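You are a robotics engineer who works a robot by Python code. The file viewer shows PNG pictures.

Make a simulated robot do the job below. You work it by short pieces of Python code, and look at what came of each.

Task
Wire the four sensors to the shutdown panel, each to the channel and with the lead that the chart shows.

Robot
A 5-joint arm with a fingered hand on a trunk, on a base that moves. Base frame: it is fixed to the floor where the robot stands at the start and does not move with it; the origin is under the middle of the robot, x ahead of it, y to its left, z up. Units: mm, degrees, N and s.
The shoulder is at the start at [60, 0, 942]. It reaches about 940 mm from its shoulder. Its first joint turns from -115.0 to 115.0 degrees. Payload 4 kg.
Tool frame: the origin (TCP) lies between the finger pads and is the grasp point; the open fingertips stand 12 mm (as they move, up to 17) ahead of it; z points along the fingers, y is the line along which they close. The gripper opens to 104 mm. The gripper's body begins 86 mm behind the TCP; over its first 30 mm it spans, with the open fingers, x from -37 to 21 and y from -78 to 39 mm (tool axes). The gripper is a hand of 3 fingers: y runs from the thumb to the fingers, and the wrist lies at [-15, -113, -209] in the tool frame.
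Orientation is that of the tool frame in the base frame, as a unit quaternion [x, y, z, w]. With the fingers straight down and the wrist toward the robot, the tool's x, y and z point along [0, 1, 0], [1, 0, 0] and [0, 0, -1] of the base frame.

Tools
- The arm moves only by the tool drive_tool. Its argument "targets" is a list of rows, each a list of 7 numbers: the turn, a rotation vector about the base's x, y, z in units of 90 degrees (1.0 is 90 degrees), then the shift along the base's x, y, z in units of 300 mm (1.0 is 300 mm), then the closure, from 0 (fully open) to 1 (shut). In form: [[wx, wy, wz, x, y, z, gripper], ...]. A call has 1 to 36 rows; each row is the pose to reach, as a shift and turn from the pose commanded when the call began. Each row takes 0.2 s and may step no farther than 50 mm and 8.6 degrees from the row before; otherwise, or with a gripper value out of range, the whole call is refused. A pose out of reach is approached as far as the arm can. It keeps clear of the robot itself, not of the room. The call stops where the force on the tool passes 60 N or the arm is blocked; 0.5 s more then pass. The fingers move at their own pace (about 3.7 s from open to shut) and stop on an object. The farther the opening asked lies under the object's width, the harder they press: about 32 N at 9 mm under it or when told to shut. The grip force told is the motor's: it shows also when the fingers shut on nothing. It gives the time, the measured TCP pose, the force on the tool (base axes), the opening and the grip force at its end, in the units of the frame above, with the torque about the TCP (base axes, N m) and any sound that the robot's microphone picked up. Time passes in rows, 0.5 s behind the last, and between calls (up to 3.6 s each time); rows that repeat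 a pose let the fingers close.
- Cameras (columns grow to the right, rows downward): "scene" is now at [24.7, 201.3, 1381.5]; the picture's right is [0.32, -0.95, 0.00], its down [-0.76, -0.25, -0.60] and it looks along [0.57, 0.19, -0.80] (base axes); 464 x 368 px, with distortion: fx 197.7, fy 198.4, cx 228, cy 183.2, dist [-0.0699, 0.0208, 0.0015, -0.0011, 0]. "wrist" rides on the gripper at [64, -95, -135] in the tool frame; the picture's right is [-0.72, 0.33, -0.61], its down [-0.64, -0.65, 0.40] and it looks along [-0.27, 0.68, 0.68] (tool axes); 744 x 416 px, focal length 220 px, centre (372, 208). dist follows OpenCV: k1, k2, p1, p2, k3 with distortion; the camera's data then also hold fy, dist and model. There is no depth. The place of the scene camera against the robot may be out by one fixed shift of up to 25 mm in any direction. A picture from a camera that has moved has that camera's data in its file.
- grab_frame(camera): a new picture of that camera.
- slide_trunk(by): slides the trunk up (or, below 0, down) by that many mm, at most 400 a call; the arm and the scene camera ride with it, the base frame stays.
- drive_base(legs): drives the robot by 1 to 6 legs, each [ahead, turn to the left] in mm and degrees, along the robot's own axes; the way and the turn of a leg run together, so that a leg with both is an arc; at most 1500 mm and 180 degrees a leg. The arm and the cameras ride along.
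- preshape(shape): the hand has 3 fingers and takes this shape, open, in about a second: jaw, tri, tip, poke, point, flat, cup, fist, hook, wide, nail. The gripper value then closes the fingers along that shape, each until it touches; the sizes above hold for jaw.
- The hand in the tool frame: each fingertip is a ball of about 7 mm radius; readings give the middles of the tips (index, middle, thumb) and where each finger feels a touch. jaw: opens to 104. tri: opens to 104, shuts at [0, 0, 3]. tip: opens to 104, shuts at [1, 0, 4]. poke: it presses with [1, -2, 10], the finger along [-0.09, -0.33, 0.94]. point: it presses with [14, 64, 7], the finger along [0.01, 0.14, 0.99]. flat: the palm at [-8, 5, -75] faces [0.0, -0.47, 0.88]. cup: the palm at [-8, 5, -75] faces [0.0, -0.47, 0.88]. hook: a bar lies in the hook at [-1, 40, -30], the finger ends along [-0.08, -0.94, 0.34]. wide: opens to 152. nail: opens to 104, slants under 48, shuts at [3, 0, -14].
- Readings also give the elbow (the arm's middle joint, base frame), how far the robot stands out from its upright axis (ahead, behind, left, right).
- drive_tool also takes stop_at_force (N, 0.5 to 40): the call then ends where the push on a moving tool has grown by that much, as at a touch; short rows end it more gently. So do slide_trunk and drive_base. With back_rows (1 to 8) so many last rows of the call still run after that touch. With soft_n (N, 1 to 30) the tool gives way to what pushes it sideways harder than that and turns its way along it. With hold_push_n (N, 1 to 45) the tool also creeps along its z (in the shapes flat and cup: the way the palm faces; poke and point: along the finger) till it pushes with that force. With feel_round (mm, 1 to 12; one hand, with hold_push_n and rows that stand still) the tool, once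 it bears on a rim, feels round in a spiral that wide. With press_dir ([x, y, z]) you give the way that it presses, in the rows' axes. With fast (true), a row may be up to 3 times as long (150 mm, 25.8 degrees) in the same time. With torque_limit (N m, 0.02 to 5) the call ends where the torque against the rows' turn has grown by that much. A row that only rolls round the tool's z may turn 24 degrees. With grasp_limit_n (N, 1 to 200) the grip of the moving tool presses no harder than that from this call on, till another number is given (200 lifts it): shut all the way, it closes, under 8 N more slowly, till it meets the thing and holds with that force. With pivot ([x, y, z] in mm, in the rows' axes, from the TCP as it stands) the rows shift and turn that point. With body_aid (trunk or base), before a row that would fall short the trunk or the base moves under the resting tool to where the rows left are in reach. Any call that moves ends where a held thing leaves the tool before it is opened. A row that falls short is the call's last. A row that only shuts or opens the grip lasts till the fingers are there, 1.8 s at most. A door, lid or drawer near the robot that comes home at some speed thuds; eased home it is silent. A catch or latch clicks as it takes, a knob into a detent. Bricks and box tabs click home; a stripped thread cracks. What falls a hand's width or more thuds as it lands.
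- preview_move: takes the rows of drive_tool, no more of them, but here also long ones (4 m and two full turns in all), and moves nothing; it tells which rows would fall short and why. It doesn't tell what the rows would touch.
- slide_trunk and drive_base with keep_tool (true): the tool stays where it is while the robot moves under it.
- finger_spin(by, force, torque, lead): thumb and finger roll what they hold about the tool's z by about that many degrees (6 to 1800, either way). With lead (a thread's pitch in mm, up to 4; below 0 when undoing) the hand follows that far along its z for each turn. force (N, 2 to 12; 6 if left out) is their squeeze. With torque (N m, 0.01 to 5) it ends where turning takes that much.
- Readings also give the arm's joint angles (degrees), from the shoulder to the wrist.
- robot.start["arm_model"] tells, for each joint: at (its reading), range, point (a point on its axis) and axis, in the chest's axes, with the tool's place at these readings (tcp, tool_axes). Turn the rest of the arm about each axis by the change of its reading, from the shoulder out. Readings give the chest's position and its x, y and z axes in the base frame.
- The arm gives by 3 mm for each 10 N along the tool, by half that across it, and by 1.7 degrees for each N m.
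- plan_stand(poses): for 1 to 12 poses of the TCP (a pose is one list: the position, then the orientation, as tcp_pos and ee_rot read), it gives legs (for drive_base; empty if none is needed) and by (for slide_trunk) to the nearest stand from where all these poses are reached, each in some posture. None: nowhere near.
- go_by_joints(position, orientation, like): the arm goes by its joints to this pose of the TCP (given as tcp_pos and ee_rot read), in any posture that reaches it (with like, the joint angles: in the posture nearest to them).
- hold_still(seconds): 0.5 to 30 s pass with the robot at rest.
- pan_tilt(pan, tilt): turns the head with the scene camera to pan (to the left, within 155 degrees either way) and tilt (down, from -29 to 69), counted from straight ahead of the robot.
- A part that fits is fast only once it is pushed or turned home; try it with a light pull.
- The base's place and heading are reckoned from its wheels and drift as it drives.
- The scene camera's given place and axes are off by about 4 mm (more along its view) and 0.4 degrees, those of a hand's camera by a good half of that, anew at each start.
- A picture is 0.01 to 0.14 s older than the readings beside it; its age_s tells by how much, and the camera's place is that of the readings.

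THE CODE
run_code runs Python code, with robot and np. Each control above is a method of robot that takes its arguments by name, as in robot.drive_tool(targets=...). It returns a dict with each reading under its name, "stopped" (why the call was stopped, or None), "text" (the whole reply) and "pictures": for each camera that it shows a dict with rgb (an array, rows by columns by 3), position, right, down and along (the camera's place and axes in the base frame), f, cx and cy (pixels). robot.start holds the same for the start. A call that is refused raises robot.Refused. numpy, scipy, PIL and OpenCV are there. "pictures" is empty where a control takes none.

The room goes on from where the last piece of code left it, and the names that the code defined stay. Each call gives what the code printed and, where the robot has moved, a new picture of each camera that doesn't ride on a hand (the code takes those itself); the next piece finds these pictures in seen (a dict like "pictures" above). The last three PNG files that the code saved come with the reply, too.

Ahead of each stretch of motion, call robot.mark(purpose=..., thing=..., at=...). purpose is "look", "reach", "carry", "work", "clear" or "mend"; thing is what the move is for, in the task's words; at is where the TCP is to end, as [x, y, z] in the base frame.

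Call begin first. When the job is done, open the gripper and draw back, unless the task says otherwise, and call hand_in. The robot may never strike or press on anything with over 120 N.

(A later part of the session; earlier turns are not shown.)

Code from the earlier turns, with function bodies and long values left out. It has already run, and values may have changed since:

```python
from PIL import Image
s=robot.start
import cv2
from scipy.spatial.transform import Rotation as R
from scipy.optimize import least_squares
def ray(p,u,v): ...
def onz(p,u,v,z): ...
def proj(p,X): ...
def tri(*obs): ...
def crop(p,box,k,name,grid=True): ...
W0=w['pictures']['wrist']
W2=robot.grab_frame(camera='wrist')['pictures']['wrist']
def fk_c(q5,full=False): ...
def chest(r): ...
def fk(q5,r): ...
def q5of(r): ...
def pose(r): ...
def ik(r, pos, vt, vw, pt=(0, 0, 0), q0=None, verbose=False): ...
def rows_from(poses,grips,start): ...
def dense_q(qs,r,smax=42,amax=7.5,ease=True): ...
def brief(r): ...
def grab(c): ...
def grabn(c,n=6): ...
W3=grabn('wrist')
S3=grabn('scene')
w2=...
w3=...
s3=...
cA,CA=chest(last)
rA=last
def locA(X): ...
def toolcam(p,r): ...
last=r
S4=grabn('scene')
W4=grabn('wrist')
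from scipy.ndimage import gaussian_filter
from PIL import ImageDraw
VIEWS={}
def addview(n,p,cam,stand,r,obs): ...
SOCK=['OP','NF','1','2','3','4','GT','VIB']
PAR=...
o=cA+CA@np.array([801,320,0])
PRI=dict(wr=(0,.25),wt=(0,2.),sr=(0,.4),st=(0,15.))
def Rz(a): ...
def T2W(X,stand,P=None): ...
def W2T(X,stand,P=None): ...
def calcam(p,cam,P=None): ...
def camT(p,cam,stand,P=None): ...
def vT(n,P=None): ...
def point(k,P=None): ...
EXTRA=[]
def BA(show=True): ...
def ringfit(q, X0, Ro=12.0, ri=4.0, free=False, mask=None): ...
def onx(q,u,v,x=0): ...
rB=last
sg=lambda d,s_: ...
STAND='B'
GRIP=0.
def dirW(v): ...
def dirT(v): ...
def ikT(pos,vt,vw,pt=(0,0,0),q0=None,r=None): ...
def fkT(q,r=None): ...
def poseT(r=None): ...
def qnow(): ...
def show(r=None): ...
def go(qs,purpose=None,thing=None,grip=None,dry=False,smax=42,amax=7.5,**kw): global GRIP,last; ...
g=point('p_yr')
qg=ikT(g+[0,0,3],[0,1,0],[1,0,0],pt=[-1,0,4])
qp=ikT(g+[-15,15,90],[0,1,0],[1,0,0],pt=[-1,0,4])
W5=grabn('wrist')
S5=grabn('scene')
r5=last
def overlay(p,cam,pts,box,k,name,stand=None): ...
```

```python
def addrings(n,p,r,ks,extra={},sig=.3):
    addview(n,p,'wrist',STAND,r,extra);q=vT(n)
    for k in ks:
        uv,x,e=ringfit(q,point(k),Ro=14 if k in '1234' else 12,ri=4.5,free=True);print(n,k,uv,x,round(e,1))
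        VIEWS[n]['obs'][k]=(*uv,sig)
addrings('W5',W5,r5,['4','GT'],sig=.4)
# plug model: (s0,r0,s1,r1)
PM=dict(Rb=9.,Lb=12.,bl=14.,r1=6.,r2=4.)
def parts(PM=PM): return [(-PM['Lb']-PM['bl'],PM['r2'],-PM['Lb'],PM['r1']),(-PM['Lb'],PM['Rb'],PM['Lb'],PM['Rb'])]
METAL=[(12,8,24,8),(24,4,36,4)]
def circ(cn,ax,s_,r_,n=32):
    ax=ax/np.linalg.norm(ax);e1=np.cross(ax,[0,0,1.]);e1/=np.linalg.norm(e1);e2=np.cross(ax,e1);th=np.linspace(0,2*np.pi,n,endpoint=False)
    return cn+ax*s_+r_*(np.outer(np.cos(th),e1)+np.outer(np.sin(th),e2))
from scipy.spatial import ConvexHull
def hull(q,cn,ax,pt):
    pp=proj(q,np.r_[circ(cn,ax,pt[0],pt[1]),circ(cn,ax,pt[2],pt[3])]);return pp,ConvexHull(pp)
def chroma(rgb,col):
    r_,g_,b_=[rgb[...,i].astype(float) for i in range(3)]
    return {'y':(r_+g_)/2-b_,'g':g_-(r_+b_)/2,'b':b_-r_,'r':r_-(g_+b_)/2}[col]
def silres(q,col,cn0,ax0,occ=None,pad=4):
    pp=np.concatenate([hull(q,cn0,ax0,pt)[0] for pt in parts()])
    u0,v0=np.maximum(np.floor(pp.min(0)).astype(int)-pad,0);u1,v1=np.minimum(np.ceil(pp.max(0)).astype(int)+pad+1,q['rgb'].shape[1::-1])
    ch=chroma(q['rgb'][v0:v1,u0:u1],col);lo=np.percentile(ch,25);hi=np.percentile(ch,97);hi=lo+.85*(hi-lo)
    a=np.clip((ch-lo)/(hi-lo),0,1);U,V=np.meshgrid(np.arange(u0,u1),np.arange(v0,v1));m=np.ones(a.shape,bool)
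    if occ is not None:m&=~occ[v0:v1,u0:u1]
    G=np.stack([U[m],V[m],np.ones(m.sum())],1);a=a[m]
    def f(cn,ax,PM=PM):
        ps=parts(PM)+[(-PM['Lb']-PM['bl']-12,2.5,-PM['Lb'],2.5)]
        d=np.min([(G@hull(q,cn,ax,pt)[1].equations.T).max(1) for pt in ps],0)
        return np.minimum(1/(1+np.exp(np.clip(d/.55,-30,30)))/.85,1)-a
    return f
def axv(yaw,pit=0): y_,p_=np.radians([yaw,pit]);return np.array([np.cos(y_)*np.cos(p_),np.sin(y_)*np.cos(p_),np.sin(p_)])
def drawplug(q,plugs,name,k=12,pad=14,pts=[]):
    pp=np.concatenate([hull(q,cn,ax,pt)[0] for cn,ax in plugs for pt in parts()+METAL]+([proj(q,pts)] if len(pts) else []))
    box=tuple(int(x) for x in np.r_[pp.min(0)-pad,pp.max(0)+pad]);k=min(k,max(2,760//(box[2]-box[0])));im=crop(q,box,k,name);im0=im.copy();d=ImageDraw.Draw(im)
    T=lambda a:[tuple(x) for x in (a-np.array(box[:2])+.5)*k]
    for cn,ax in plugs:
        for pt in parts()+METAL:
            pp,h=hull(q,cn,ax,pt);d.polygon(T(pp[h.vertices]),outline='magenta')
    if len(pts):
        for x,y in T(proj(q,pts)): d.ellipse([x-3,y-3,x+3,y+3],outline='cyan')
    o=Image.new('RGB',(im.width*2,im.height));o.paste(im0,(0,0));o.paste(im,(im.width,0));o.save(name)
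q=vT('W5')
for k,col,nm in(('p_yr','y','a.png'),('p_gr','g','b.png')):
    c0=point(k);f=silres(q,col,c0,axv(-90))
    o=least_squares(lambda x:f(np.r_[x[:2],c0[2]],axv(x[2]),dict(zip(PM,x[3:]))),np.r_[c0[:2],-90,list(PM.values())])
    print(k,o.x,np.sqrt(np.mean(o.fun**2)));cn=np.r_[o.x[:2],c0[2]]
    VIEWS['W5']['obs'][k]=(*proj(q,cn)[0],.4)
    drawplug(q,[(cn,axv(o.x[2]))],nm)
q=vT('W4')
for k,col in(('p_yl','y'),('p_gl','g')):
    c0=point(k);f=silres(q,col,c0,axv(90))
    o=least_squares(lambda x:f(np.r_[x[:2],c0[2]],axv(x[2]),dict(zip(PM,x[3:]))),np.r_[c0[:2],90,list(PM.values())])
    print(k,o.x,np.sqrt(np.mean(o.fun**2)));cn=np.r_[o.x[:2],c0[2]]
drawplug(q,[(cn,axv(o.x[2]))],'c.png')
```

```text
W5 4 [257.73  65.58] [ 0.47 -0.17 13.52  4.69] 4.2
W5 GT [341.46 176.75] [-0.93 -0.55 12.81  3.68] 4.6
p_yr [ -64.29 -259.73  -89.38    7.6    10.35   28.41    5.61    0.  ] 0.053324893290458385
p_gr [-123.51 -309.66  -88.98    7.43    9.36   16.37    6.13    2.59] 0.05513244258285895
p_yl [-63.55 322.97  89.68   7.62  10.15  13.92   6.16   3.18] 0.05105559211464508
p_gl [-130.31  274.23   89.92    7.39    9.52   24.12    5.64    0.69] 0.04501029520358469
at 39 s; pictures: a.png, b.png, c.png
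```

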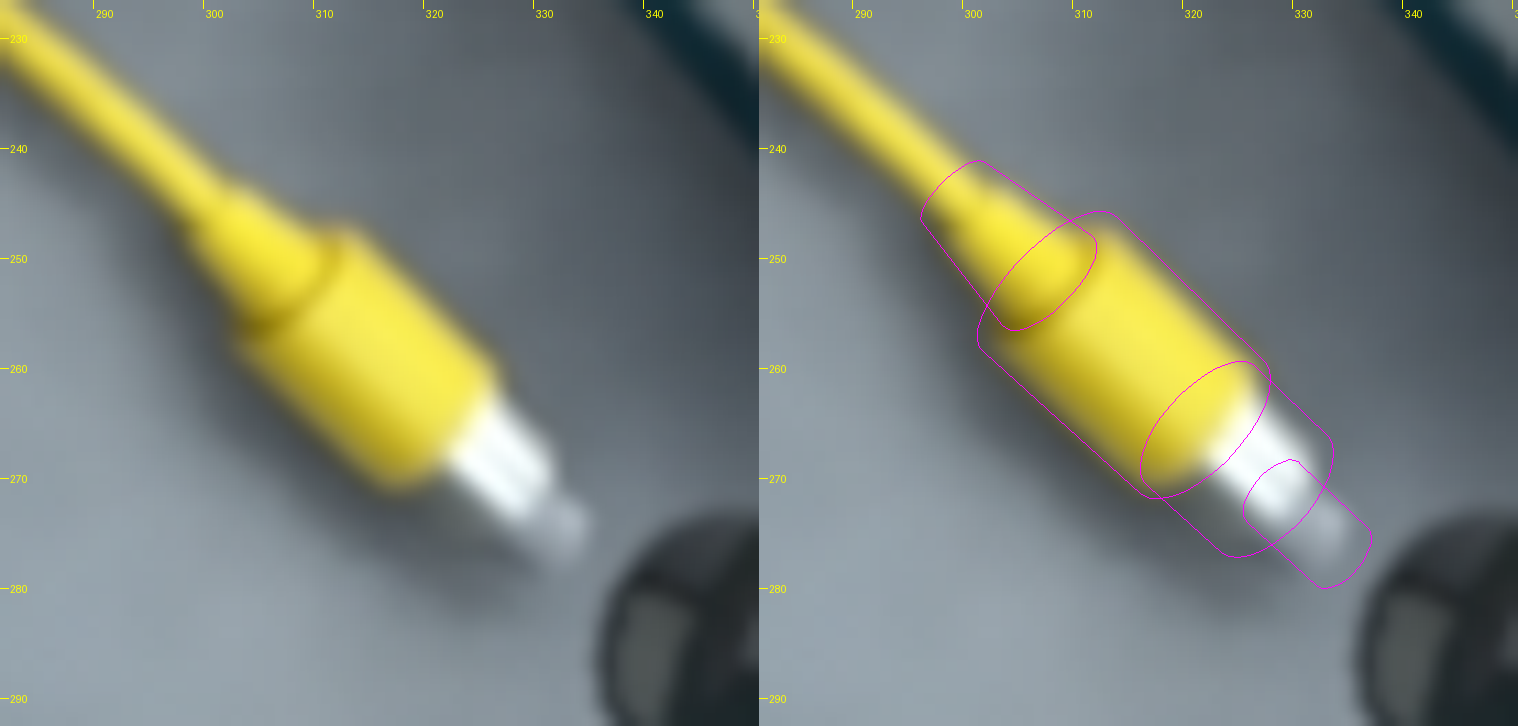

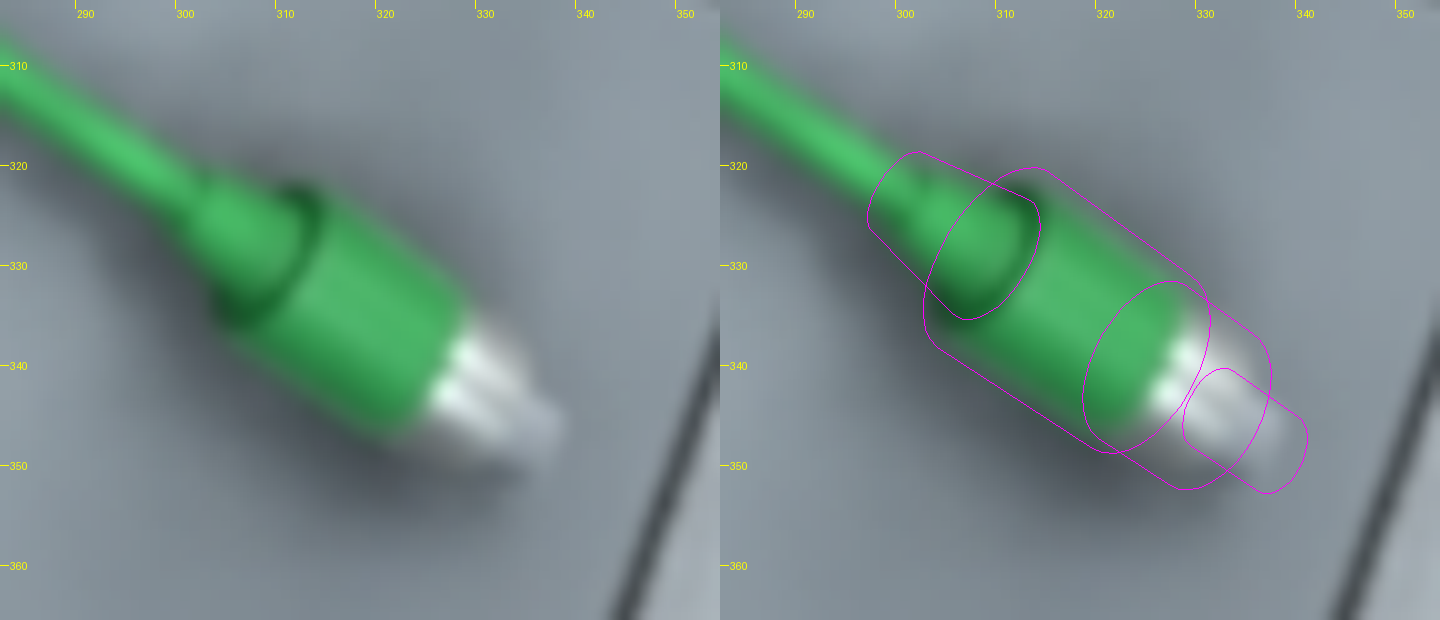

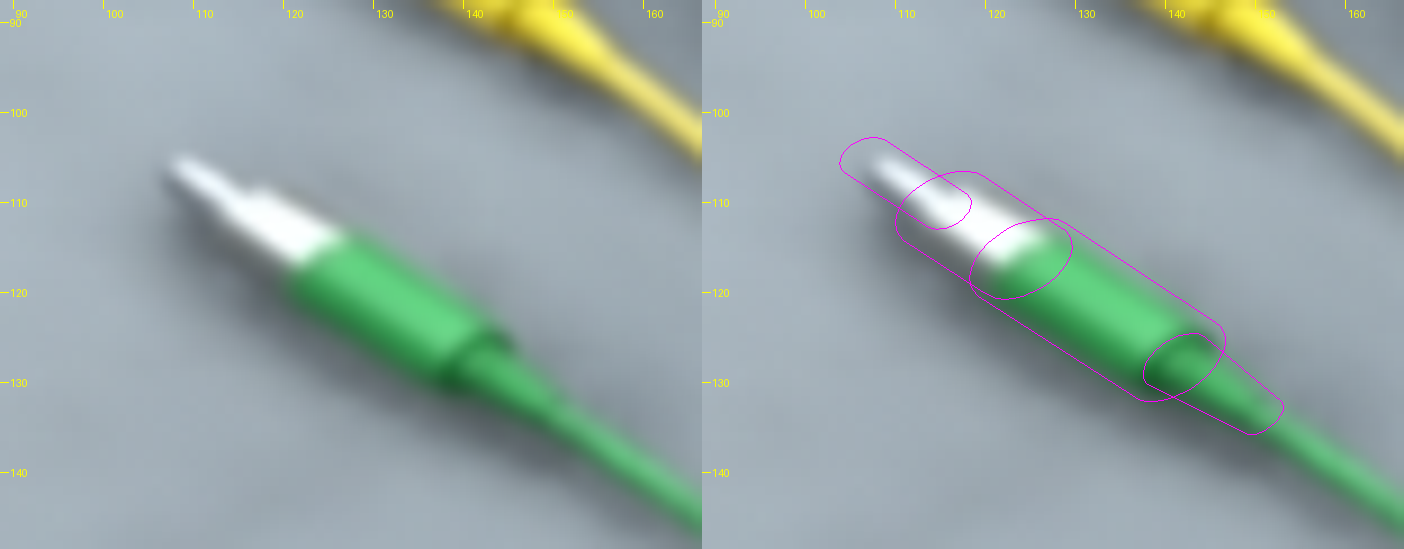

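```python
PM.update(Rb=7.5,Lb=11.,bl=11.,r1=5.6,r2=3.6);METAL=[(11,7,24,7),(24,3.7,34,3.7)]
def point(k,P=None):
    P=P or PAR
    if k in '1234': return np.array([0,(2.5-int(k))*P['pitch'][0],P['zs'][0]])
    if k in SOCK: return P[k]+[0,0,P['zs'][0]]
    if k.startswith('t_'): return np.r_[P[k],P['zt'][0]]
    if k.startswith('p_'): return np.r_[P[k],P['zt'][0]+7.5]
    return P[k]
sd=BA(False)
for k in('wr','wt','zs','zt','pitch','S_B','p_yr','p_gr'):print(k,PAR[k],sd[k])
CMD=None
def cmd():
    return CMD if CMD is not None else pose(last)
def run(ps,gs,purpose=None,thing=None,quiet=False,**kw):
    global last,GRIP,CMD
    if np.isscalar(gs):gs=[gs]*len(ps)
    rows=rows_from(ps,gs,cmd())
    if purpose: robot.mark(purpose=purpose,thing=thing,at=[round(float(x),1) for x in ps[-1][0]])
    last=robot.drive_tool(targets=rows,**kw);GRIP=gs[-1]
    p,M=pose(last);e=p-ps[-1][0];er=R.from_matrix(M@ps[-1][1].T).as_rotvec()
    if last['stopped'] or np.linalg.norm(e)>4 or 'hold_push_n' in kw or 'soft_n' in kw: CMD=None
    elif np.linalg.norm(last['ft_force'])<2.5: CMD=(ps[-1][0]+.35*e,R.from_rotvec(.35*er).as_matrix()@ps[-1][1])
    else: CMD=ps[-1]
    print(len(rows),'rows; err',dirT(e),np.degrees(dirT(er)));show()
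    return last
def qof(ps):
    p,M=ps
    def f(q):
        a,B=fk(q,last);return np.r_[a-p,300*R.from_matrix(B@M.T).as_rotvec()]
    return least_squares(f,q5of(last)).x
def go(qs,purpose=None,thing=None,grip=None,dry=False,smax=42,amax=7.5,**kw):
    q=dense_q([qof(cmd())]+list(qs),last,smax,amax);ps=[fk(x,last) for x in q]
    g=GRIP if grip is None else grip
    gs=list(g(len(q))) if callable(g) else [g]*len(q)
    if dry:
        for x in q: print(x,fkT(x)[0])
        print(robot.preview_move(targets=rows_from(ps,gs,cmd())[:36])['text']);return q
    return run(ps,gs,purpose,thing,**kw)
GP=np.array([-2.,0,4.])   # tool point between the pads
def graspq(cn,yaw,side,h,q0=None,mis=0):
    # side +1: tip along +x of the tool; h: height of the lowest fingertip over the table
    n=axv(yaw-90*side+mis);q=ikT(cn,[0,1,0],n,pt=GP,q0=q0);p,M=fkT(q)
    tips=np.array([[5.7,20,4.],[-11.2,21,4.4],[-.2,-22,2.5]])@M.T+p
    low=(tips[:,2]-[7,7.3,7.5]).min()
    return ikT(cn+[0,0,PAR['zt'][0]+h-low],[0,1,0],n,pt=GP,q0=q)
cn=point('p_yr')+[0,1,0]
go([graspq(cn+[-2,2,0],-89.5,-1,35),graspq(cn,-89.5,-1,5)],'reach','yellow lead, right plug',grip=0.68,smax=30)
W6=grabn('wrist');r6=last
q=camT(W6,'wrist',STAND);p,M=poseT()
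drawplug(q,[(point('p_yr'),axv(-89.5))],'a.png',pts=np.array(last['fingertips'])@M.T+p)
overlay(W6,'wrist',[point(k) for k in SOCK+['p_yr','p_gr']],(0,0,744,416),2,'b.png')
```

```text
W4 {'1': [0.1, 0.0], '2': [0.0, -0.0], '3': [-0.0, -0.0], '4': [-0.0, -0.1], 'GT': [0.2, 0.1], 'NF': [0.0, 0.0], 'OP': [-0.0, 0.0], 'ptl': [-0.0, 0.0], 'p_yl': [0.0, -0.0], 'p_gl': [0.0, -0.1], 'p_br': [-1.0, 0.2], 'chtr': [-0.1, -0.4], 'chbl': [-0.3, 0.1]}
S4 {'1': [-0.1, -0.1], '2': [-0.1, 0.0], '3': [0.1, 0.0], '4': [0.1, -0.0], 'VIB': [0.2, 0.2], 'NF': [-0.2, 0.0], 'OP': [-0.1, 0.0], 'p_yr': [-0.7, 0.2], 'p_gr': [-0.9, -0.0], 'p_br': [-0.1, 0.2], 'p_yl': [-0.3, 0.1], 'p_gl': [0.3, 0.0], 'p_bl': [-0.2, 0.3], 't_fl': [0.2, 0.3], 't_fr': [0.7, -0.5], 'chtr': [0.7, 0.3], 'chtl': [-0.0, 0.0], 'chbl': [0.1, -0.5], 'knob': [-0.0, -0.2]}
W5 {'4': [0.0, 0.1], 'GT': [-0.1, -0.3], 'p_yr': [-0.0, -0.0], 'p_gr': [0.0, 0.1]}
wr [-0.26  0.14  0.09] [0.08 0.11 0.11]
wt [-0.74 -0.21 -1.62] [1.39 1.4  1.49]
zs [878.88] [2.47]
zt [821.28] [2.43]
pitch [57.94] [0.17]
S_B [ 783.25  132.37 -102.4 ] [1.16 1.55 0.16]
p_yr [ -63.03 -259.07] [1.31 1.06]
p_gr [-122.14 -309.  ] [1.25 1.35]
5 rows; err [ 0.34  1.79 -2.44] [ 0.03 -0.09  0.08]
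tcpT [ -62.71 -253.23  836.3 ] F_T [-0.1  -0.02 -1.1 ] {'stopped': None, 'time': 40.1, 'wrist_torque': [0.01, 0.0, -0.03], 'grip_width': 33.6, 'grip_force': 0.0, 'fingertips': [[5.9, 22.6, 4.1], [-11.0, 24.4, 3.6], [-0.2, -24.0, 2.5]], 'joint angles': [17.8, 34.8, 0.0, 87.5, 0.0, 17.6, -26.1]}
at 40 s; pictures: scene, a.png, b.png
```

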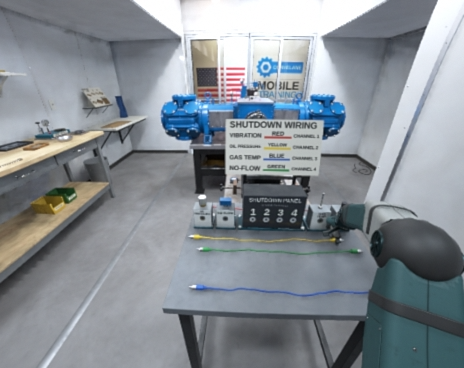

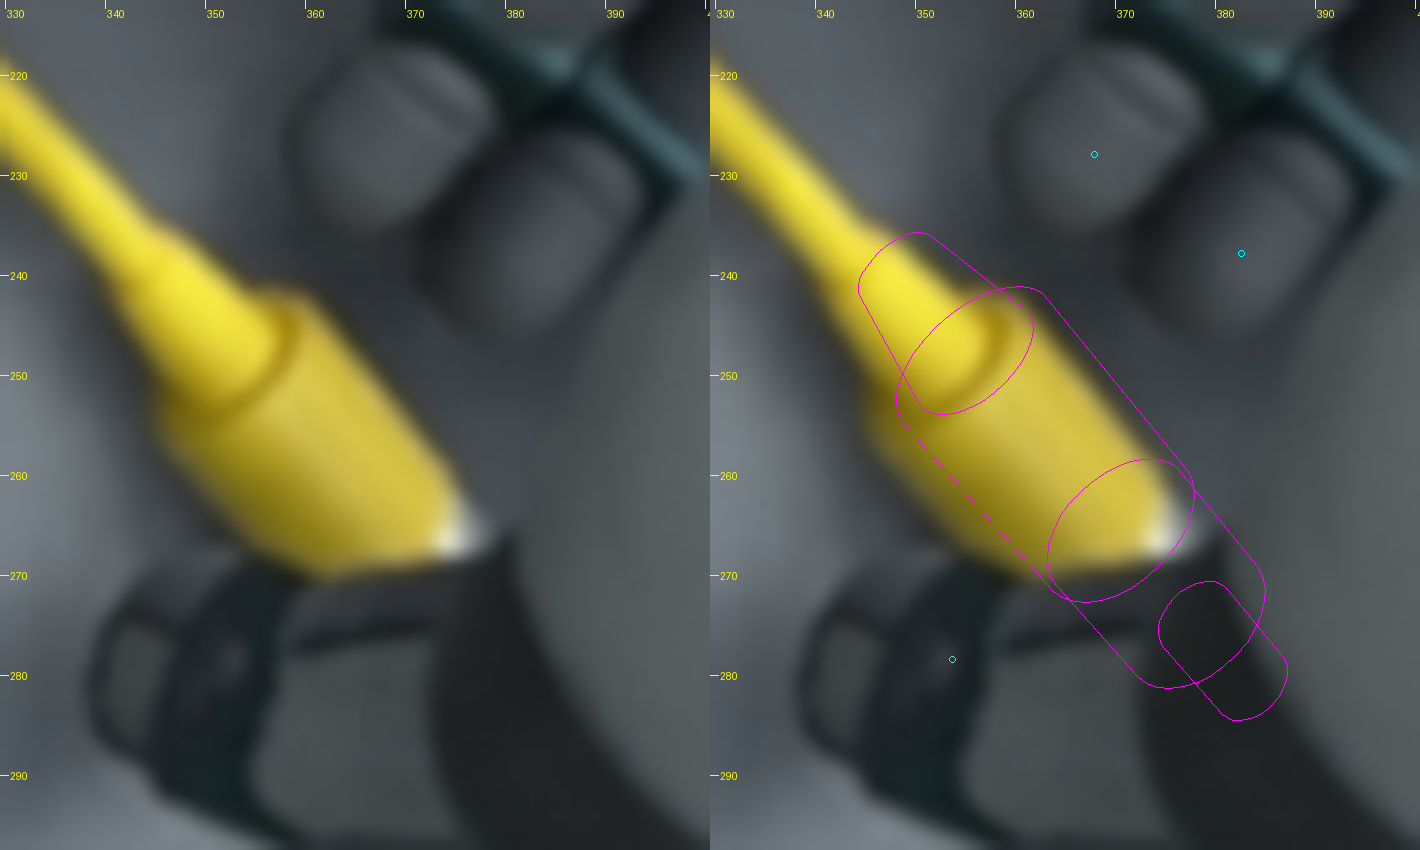

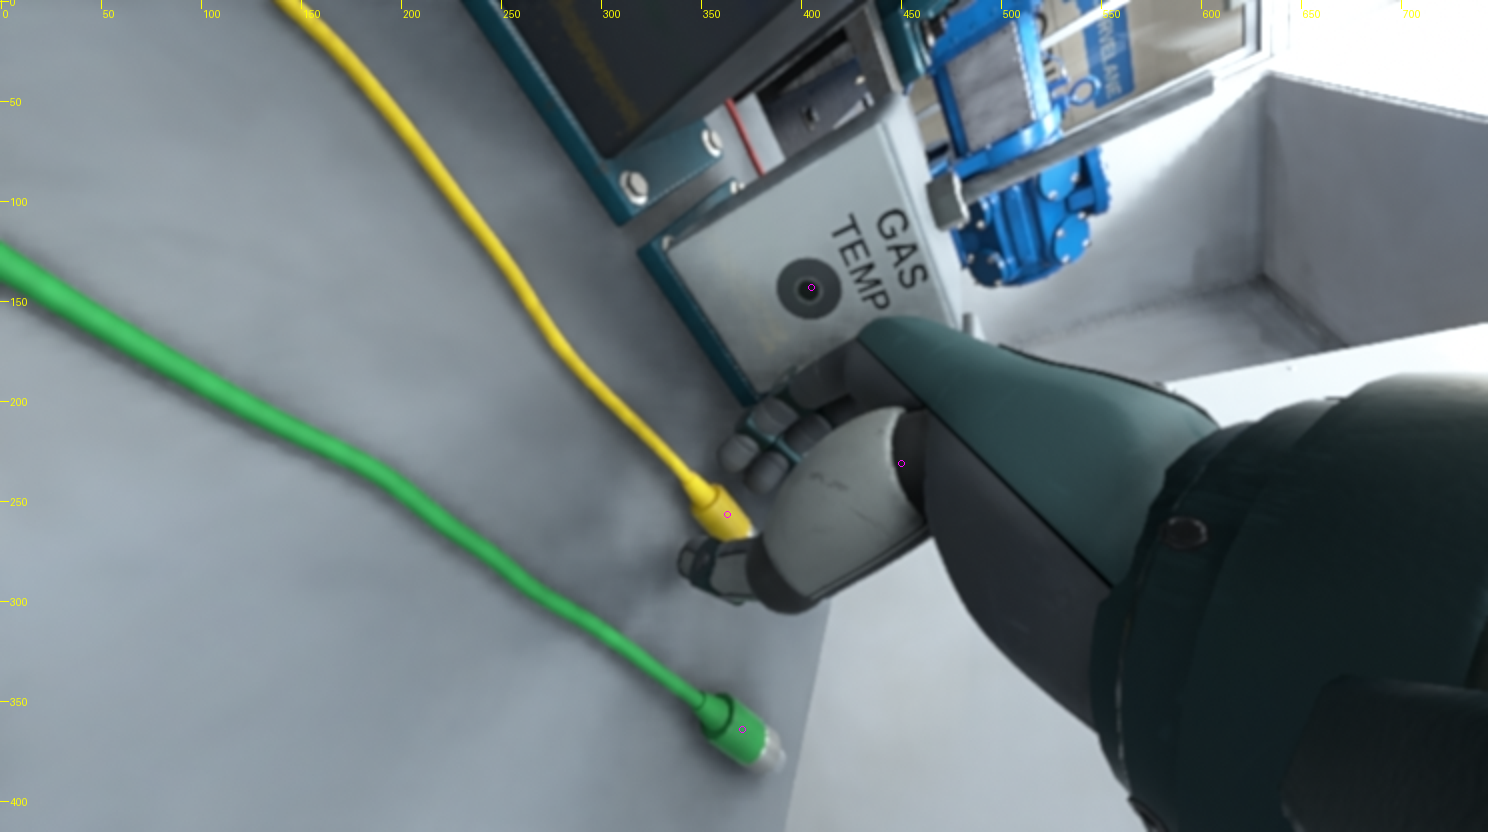

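```python
for p_,r_ in((W0,s),(W3,rA),(W4,rB),(W5,r5),(W6,r6)):
    t=toolcam(p_,r_);print(t['position'],t['along']*100,t['right']*100)
def fitlying(n,k,col,yaw,occ=None,sig=.4,add=True,c0=None):
    q=vT(n);c0=point(k) if c0 is None else c0;f=silres(q,col,c0,axv(yaw),occ,pad=6)
    o=least_squares(lambda x:f(np.r_[x[:2],c0[2]],axv(x[2])),np.r_[c0[:2],yaw],loss='soft_l1',f_scale=.3)
    print(n,k,o.x,round(np.sqrt(np.mean(o.fun**2)),3));cn=np.r_[o.x[:2],c0[2]]
    if add:VIEWS[n]['obs'][k]=(*proj(q,cn)[0],sig)
    return cn,o.x[2]
def polymask(*polys):
    m=np.zeros((416,744),np.uint8)
    for p in polys: cv2.fillPoly(m,[np.array(p,np.int32)],1)
    return m>0
addrings('W6',W6,r6,['GT'],sig=.5)
fitlying('W6','p_gr','g',-89,sig=.6);fitlying('W6','p_yr','y',-89,polymask([(335,267),(380,266),(400,300),(335,300)]),sig=.6)
for n,k,col,y in(('W5','p_yr','y',-89),('W5','p_gr','g',-89),('W4','p_yl','y',90),('W4','p_gl','g',90),('W4','p_br','b',-90),('W3','p_br','b',-90),('W3','p_yr','y',-90),('W3','p_gr','g',-90),('W2','p_yr','y',-90)):fitlying(n,k,col,y)
sd=BA(False)
for k in('wr','wt','zs','zt','pitch','S_B','p_yr','p_gr','GT'):print(k,PAR[k],sd[k])
p,M=poseT();print(np.array(last['fingertips'])@M.T+p)
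crop(W6,(380,120,430,170),16,'a.png')
```

```text
[  64.53  -94.56 -135.38] [-26.9   68.46  67.74] [-71.97  32.45 -61.37]
[  63.44  -94.64 -135.8 ] [-26.88  68.42  67.8 ] [-71.86  32.62 -61.42]
[  63.73  -93.67 -134.35] [-26.67  68.34  67.95] [-71.97  32.77 -61.2 ]
[  65.66  -92.99 -134.66] [-26.83  68.37  67.88] [-72.03  32.54 -61.25]
[  65.08  -93.59 -133.69] [-26.74  68.38  67.88] [-72.    32.65 -61.25]
W6 GT [403.8  145.21] [-1.03 -1.67 13.13  3.52] 12.1
W6 p_gr [-123.43 -304.56  -88.46] 0.134
W6 p_yr [ -65.78 -257.35  -89.4 ] 0.097
W5 p_yr [ -63.04 -258.55  -89.51] 0.071
W5 p_gr [-122.13 -307.71  -89.  ] 0.078
W4 p_yl [-62.79 321.89  89.67] 0.053
W4 p_gl [-129.48  272.67   89.91] 0.062
W4 p_br [-291.96 -310.62  -90.18] 0.076
W3 p_br [-292.46 -313.19  -89.69] 0.057
W3 p_yr [ -62.66 -259.25  -87.96] 0.091
W3 p_gr [-121.86 -308.73  -87.44] 0.074
W2 p_yr [ -62.59 -260.46  -86.71] 0.08
S4 {'1': [-0.0, -0.1], '2': [-0.1, -0.0], '3': [0.1, -0.1], '4': [0.1, -0.1], 'VIB': [0.2, 0.1], 'NF': [-0.2, -0.0], 'OP': [-0.1, -0.0], 'p_yr': [-0.6, 0.3], 'p_gr': [-0.8, 0.2], 'p_br': [-0.7, 0.2], 'p_yl': [0.1, 0.1], 'p_gl': [0.4, -0.3], 'p_bl': [-0.3, 0.1], 't_fl': [0.2, 0.1], 't_fr': [0.8, -0.2], 'chtr': [0.6, 0.3], 'chtl': [-0.0, 0.0], 'chbl': [0.1, -0.5], 'knob': [-0.1, -0.2]}
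W5 {'4': [-0.1, 0.8], 'GT': [-0.3, 0.1], 'p_yr': [-0.1, 0.3], 'p_gr': [-0.4, 0.1]}
W6 {'GT': [0.1, -0.8], 'p_gr': [0.8, -0.4], 'p_yr': [0.6, -1.0]}
wr [-0.31  0.02 -0.02] [0.07 0.1  0.1 ]
wt [-0.39 -1.65 -0.62] [1.32 1.31 1.33]
zs [876.85] [2.04]
zt [817.52] [1.93]
pitch [58.01] [0.15]
S_B [ 783.49  130.11 -102.32] [1.15 1.31 0.15]
p_yr [ -62.88 -260.8 ] [1.04 0.72]
p_gr [-122.84 -310.36] [0.97 0.97]
GT [   0.05 -206.27   -0.04] [0.55 0.56 0.49]
[[ -42.67 -249.17  830.73]
 [ -40.74 -265.21  836.02]
 [ -89.22 -254.97  833.92]]
at 40 s; pictures: a.png
```

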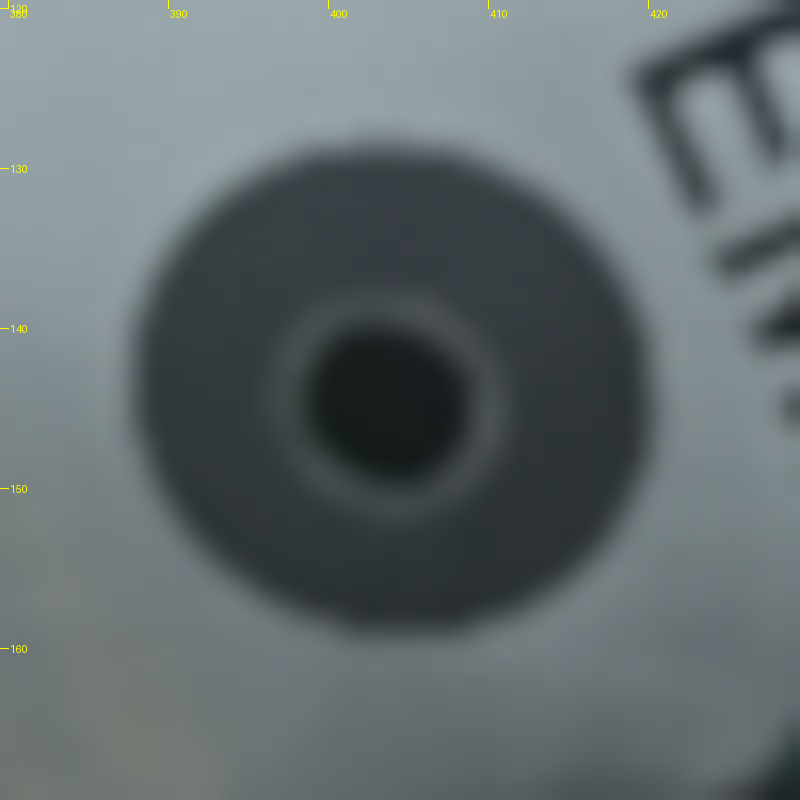

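```python
CAMT=np.mean([toolcam(p_,r_)['position'] for p_,r_ in((W0,s),(W3,rA),(W4,rB),(W5,r5),(W6,r6))],0)
def shiftps(ds,base=None):
    p,M=base or cmd();return [(p+dirW(d),M) for d in ds]
ds=[[1.5,-3.5,-2]]+[[1.5,-3.5,-2-i] for i in range(1,9)]+[[1.5,-3.5,-9]]
run(shiftps(ds),GRIP,'reach','yellow lead, right plug',stop_at_force=3,back_rows=1)
print(last['text'])
p,M=poseT();print(np.array(last['fingertips'])@M.T+p)
W7=grabn('wrist');r7=last
q=camT(W7,'wrist',STAND)
drawplug(q,[(point('p_yr'),axv(-89.5))],'a.png',pts=np.array(last['fingertips'])@M.T+p)
print(toolcam(W7,last)['position'])
```

```text
10 rows; err [0.15 0.47 5.61] [ 0.02 -0.08 -0.06]
tcpT [ -63.81 -258.05  834.5 ] F_T [-0.1  -0.02  0.1 ] {'stopped': None, 'time': 42.3, 'wrist_torque': [0.01, 0.01, -0.03], 'grip_width': 34.2, 'grip_force': 0.0, 'fingertips': [[5.9, 24.3, 4.5], [-11.0, 24.4, 3.6], [0.6, -25.3, 3.2]], 'touch': [[10.5, 25.4, 12.1], None, None], 'joint angles': [18.1, 35.4, 0.0, 86.8, 0.0, 17.7, -26.3], 'a touch in row 5; it went on from row 10': ''}
time: 42.3
tcp_pos: [545.0, 247.5, 834.5]
ee_rot: [0.984, -0.103, -0.143, -0.014]
ft_force: [0.0, 0.1, 0.1]
wrist_torque: [0.01, 0.01, -0.03]
grip_width: 34.2
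grip_force: 0.0
shape: jaw
fingertips: [[5.9, 24.3, 4.5], [-11.0, 24.4, 3.6], [0.6, -25.3, 3.2]]
touch: [[10.5, 25.4, 12.1], -, -]
joint angles: [18.1, 35.4, 0.0, 86.8, 0.0, 17.7, -26.3]
elbow: [788.1, 619.3, 1198.4]
joints allow a turn about the tool's z of: [0.0, 0.0]
a touch in row 5; it went on from row 10
trunk travel left (down, up): [-455.0, 535.0]
robot x, y, heading: [924.9, 869.5, -104.7]
stands out: [757.0, 286.0, 326.0, 326.0]
chest position: [924.1, 867.1, 941.7]
chest axes: [[-0.2522, -0.9677, 0.0], [0.9677, -0.2522, 0.0], [0.0, 0.0, 1.0]]
head pan, tilt: [5.0, 27.9]
[[ -39.53 -253.51  828.55]
 [ -39.33 -269.45  834.22]
 [ -89.1  -258.55  831.21]]
[  64.11  -94.   -135.41]
at 42 s; pictures: scene, a.png
```

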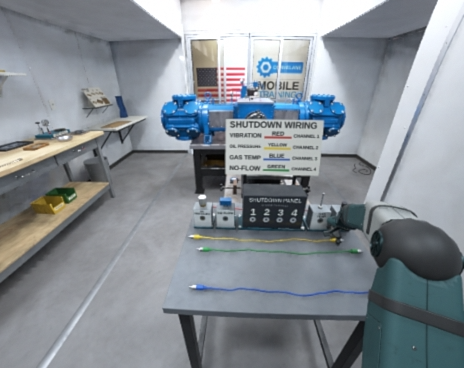

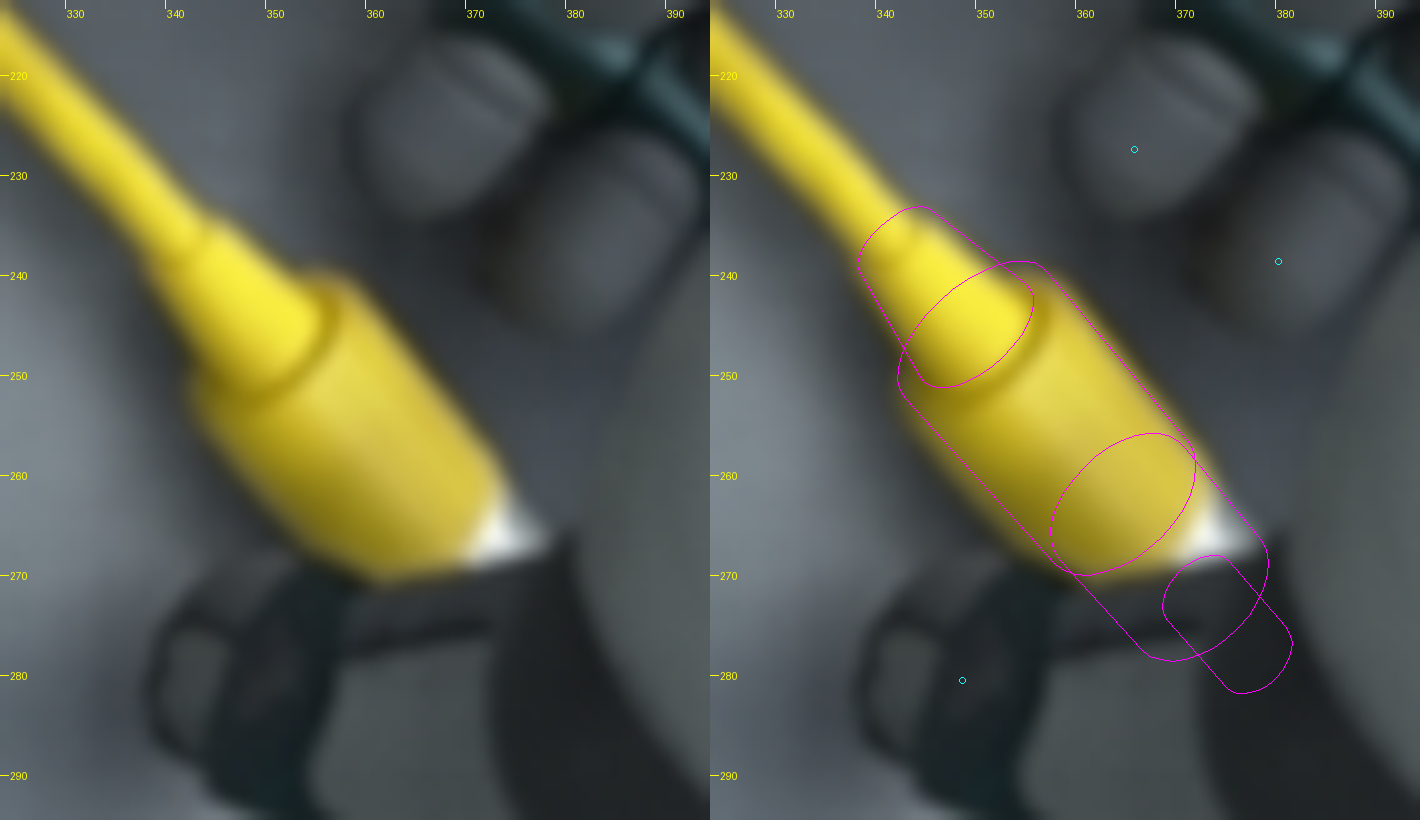

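```python
PRI['zt']=(820.,.7)
run(shiftps([[0.5,0,.3]]*4),1.0,'reach','yellow lead, right plug')
p,M=poseT();print(np.array(last['fingertips'])@M.T+p)
W8=grabn('wrist');r8=last
q=camT(W8,'wrist',STAND)
drawplug(q,[(point('p_yr'),axv(-89.5))],'a.png',pts=np.array(last['fingertips'])@M.T+p)
crop(W8,(320,150,480,310),6,'b.png')
```

```text
4 rows; err [2.47 0.44 5.4 ] [-0.09 -0.25 -0.08]
tcpT [ -60.84 -257.6   840.2 ] F_T [0.22 1.79 8.6 ] {'stopped': None, 'time': 44.8, 'mean force': [0.74, -1.04, 8.49], 'wrist_torque': [0.0, 0.04, 0.01], 'grip_width': 3.5, 'grip_force': 31.8, 'fingertips': [[4.7, 3.5, 2.2], [-11.7, 5.0, 2.0], [-2.3, -6.7, 0.6]], 'touch': [[5.0, 1.5, 7.5], [-7.2, 2.9, 9.4], [0.2, -7.6, 8.2]], 'joint angles': [18.0, 35.1, 0.0, 86.3, 0.0, 18.1, -26.3]}
[[ -57.33 -253.71  836.77]
 [ -55.78 -269.36  841.66]
 [ -67.52 -260.01  840.24]]
at 45 s; pictures: scene, a.png, b.png
```

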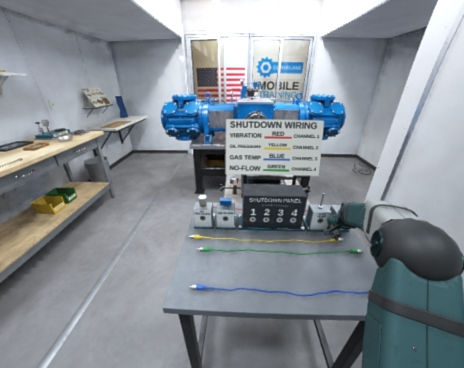

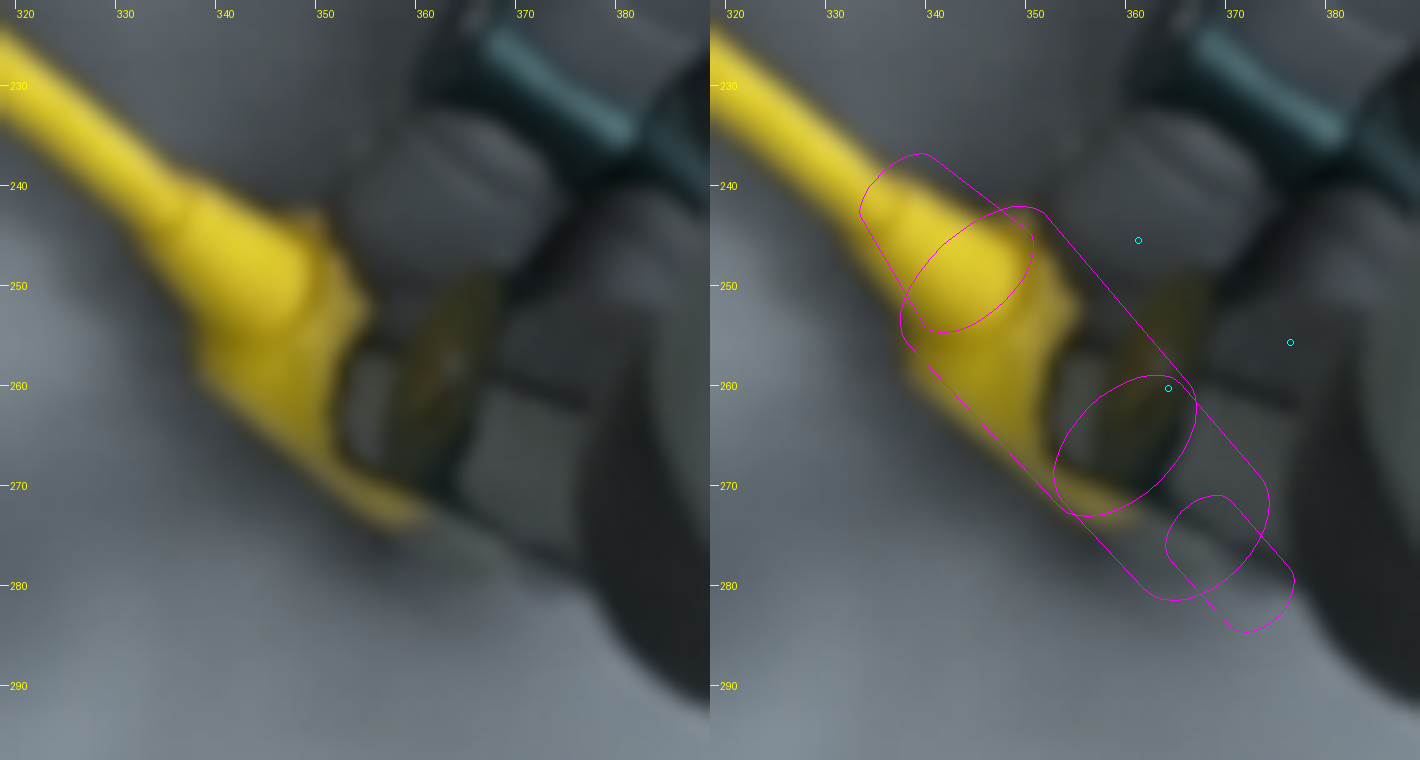

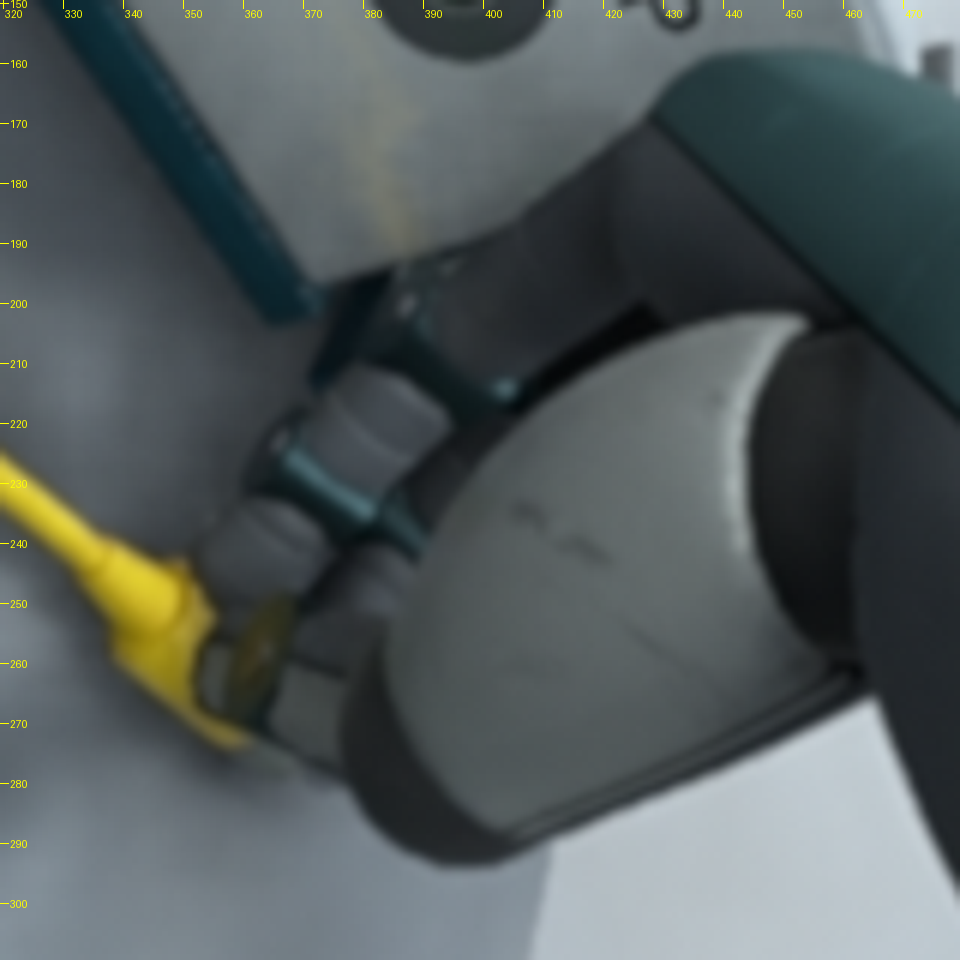

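```python
p7,M7=pose(r7);CMD=(p7+dirW([.5,0,.3]),M7)
cn=point('p_yr')
qa=ikT(W2T(CMD[0],STAND)+[-2,0,18],[0,1,0],[1,0,0],q0=q5of(last))
qb=ikT(cn+[-22,8,42],[0,0,1],[0,0,-1],q0=q5of(last))
go([qa,qb],'mend','yellow lead, right plug',grip=0.6)
last=robot.preshape(shape='nail');GRIP=0.;show()
W9=grabn('wrist');r9=last
addview('W9',W9,'wrist',STAND,last,{})
cn,yaw=fitlying('W9','p_yr','y',-85,add=False)
drawplug(vT('W9'),[(cn,axv(yaw))],'a.png')
crop(W9,(280,150,480,360),5,'b.png')
```

```text
6 rows; err [ 0.46  0.08 -1.02] [-0.09  0.24  0.18]
tcpT [ -84.42 -252.72  866.  ] F_T [0.17 0.14 0.3 ] {'stopped': None, 'time': 46.5, 'wrist_torque': [-0.01, 0.01, 0.01], 'grip_width': 39.7, 'grip_force': 0.0, 'fingertips': [[5.7, 28.1, 3.7], [-10.8, 27.2, 4.4], [0.3, -28.3, 3.4]], 'joint angles': [19.9, 30.8, 0.0, 88.0, 0.0, 24.4, -0.1]}
tcpT [ -84.11 -252.75  866.  ] F_T [ 0.44 -0.62  0.1 ] {'stopped': None, 'time': 47.4, 'wrist_torque': [-0.01, 0.02, -0.01], 'grip_width': 95.7, 'grip_force': 0.1, 'fingertips': [[1.7, 56.6, 3.1], [-8.6, -5.1, -42.6], [-0.1, -58.8, 2.5]], 'joint angles': [19.8, 30.9, 0.0, 87.9, 0.0, 24.4, -0.2]}
W9 p_yr [ -63.64 -262.43  -80.1 ] 0.067
at 48 s; pictures: scene, a.png, b.png
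```

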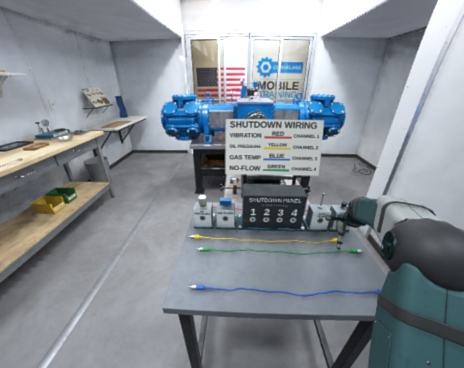

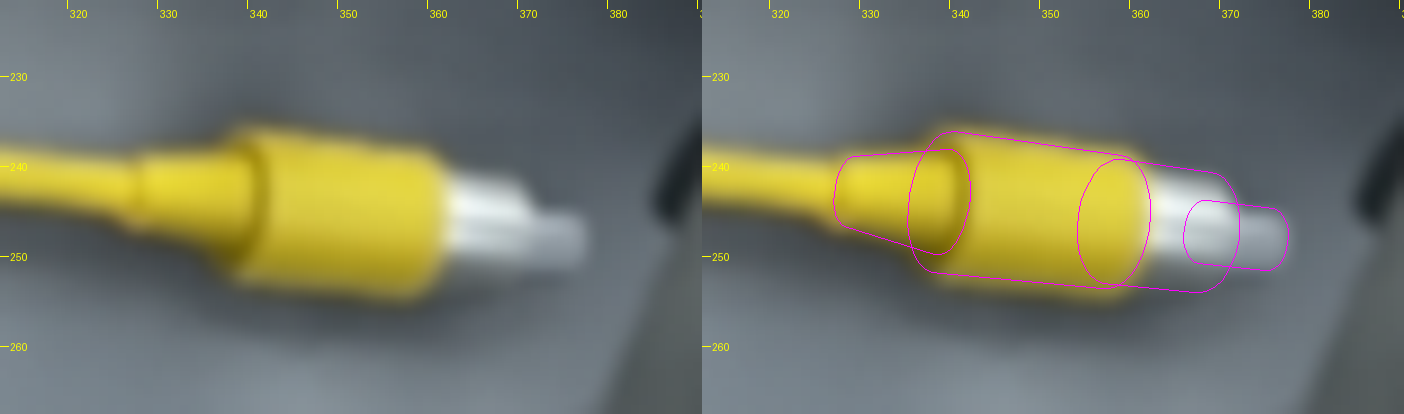

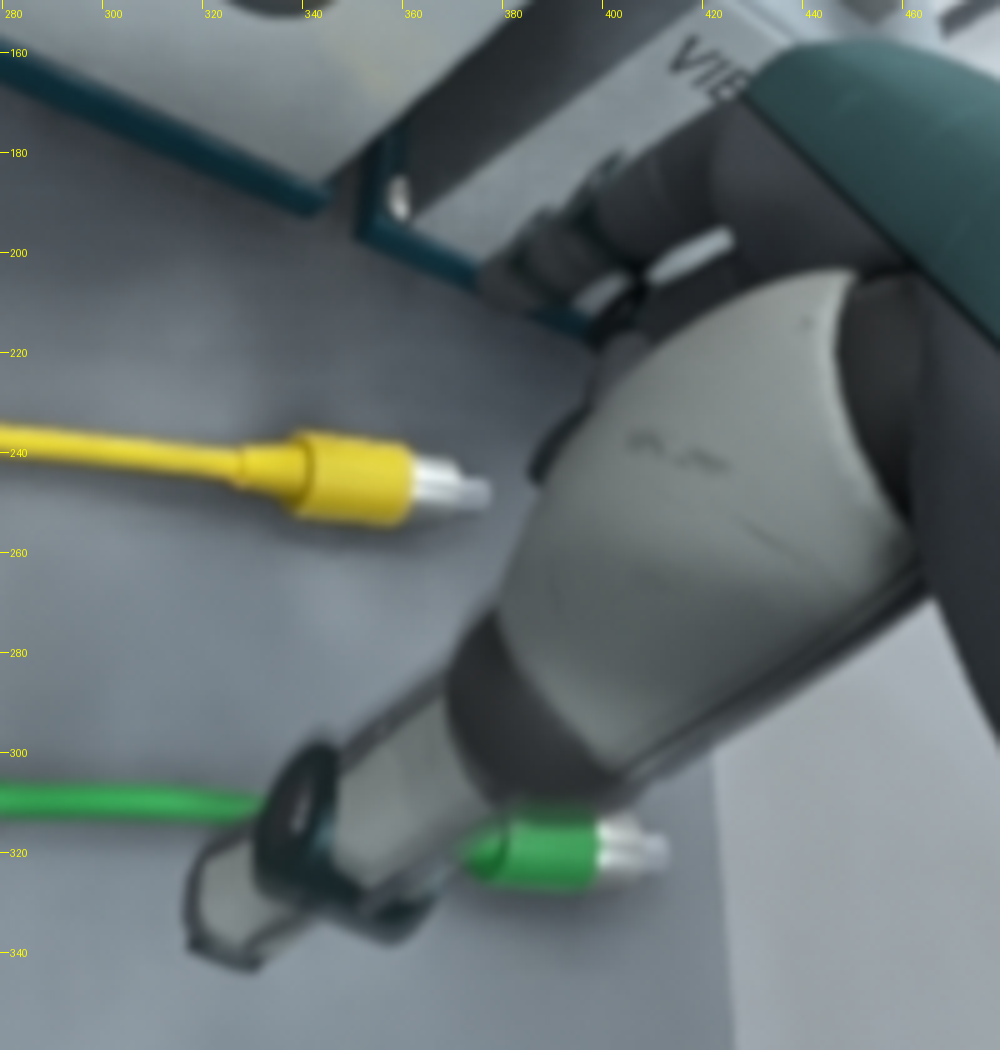

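```python
sd=BA(False)
cn,yaw=fitlying('W9','p_yr','y',-85,add=False)
qa=ikT(cn+[-3,0,32],[0,1,0],axv(yaw+90-8),pt=[2,0,-4],q0=q5of(last));print(qa,fkT(qa))
q=dense_q([qof(cmd()),qa],last,20,3.5)
run([fk(x,last) for x in q]+[fk(qa,last)],0.72,'reach','yellow lead, right plug')
W10=grabn('wrist');r10=last;S10=grabn('scene')
p,M=poseT();print(np.array(last['fingertips'])@M.T+p)
drawplug(camT(W10,'wrist',STAND),[(cn,axv(yaw))],'a.png',pts=np.array(last['fingertips'])@M.T+p)
crop(W10,(300,170,450,320),7,'b.png');crop(S10,(310,190,370,260),14,'c.png')
```

```text
W5 {'4': [-0.1, 0.7], 'GT': [-0.3, 0.1], 'p_yr': [-0.1, 0.4], 'p_gr': [-0.4, 0.1]}
W6 {'GT': [0.2, -0.9], 'p_gr': [1.0, -0.3], 'p_yr': [0.7, -1.0]}
W9 p_yr [ -63.55 -262.35  -80.09] 0.067
[ 18.68  33.43  86.54  19.23 -29.18] (array([ -66.44, -265.51,  856.06]), array([[-0.03,  1.  ,  0.01],
       [ 0.95,  0.03, -0.32],
       [-0.32, -0.  , -0.95]]))
11 rows; err [-0.   -2.41 -0.06] [-0.06  0.18  0.11]
tcpT [ -66.45 -267.93  856.  ] F_T [-0.47 -0.2  -0.8 ] {'stopped': None, 'time': 50.0, 'wrist_torque': [-0.02, 0.0, 0.02], 'grip_width': 28.6, 'grip_force': 0.0, 'fingertips': [[1.7, 20.2, -13.9], [-9.3, -3.8, -47.9], [2.3, -22.6, -15.2]], 'joint angles': [18.7, 33.4, 0.0, 86.4, 0.0, 19.5, -29.4]}
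[[ -46.44 -261.17  868.57]
 [ -70.32 -261.58  904.37]
 [ -89.24 -261.7   869.74]]
at 50 s; pictures: scene, a.png, b.png, c.png
```

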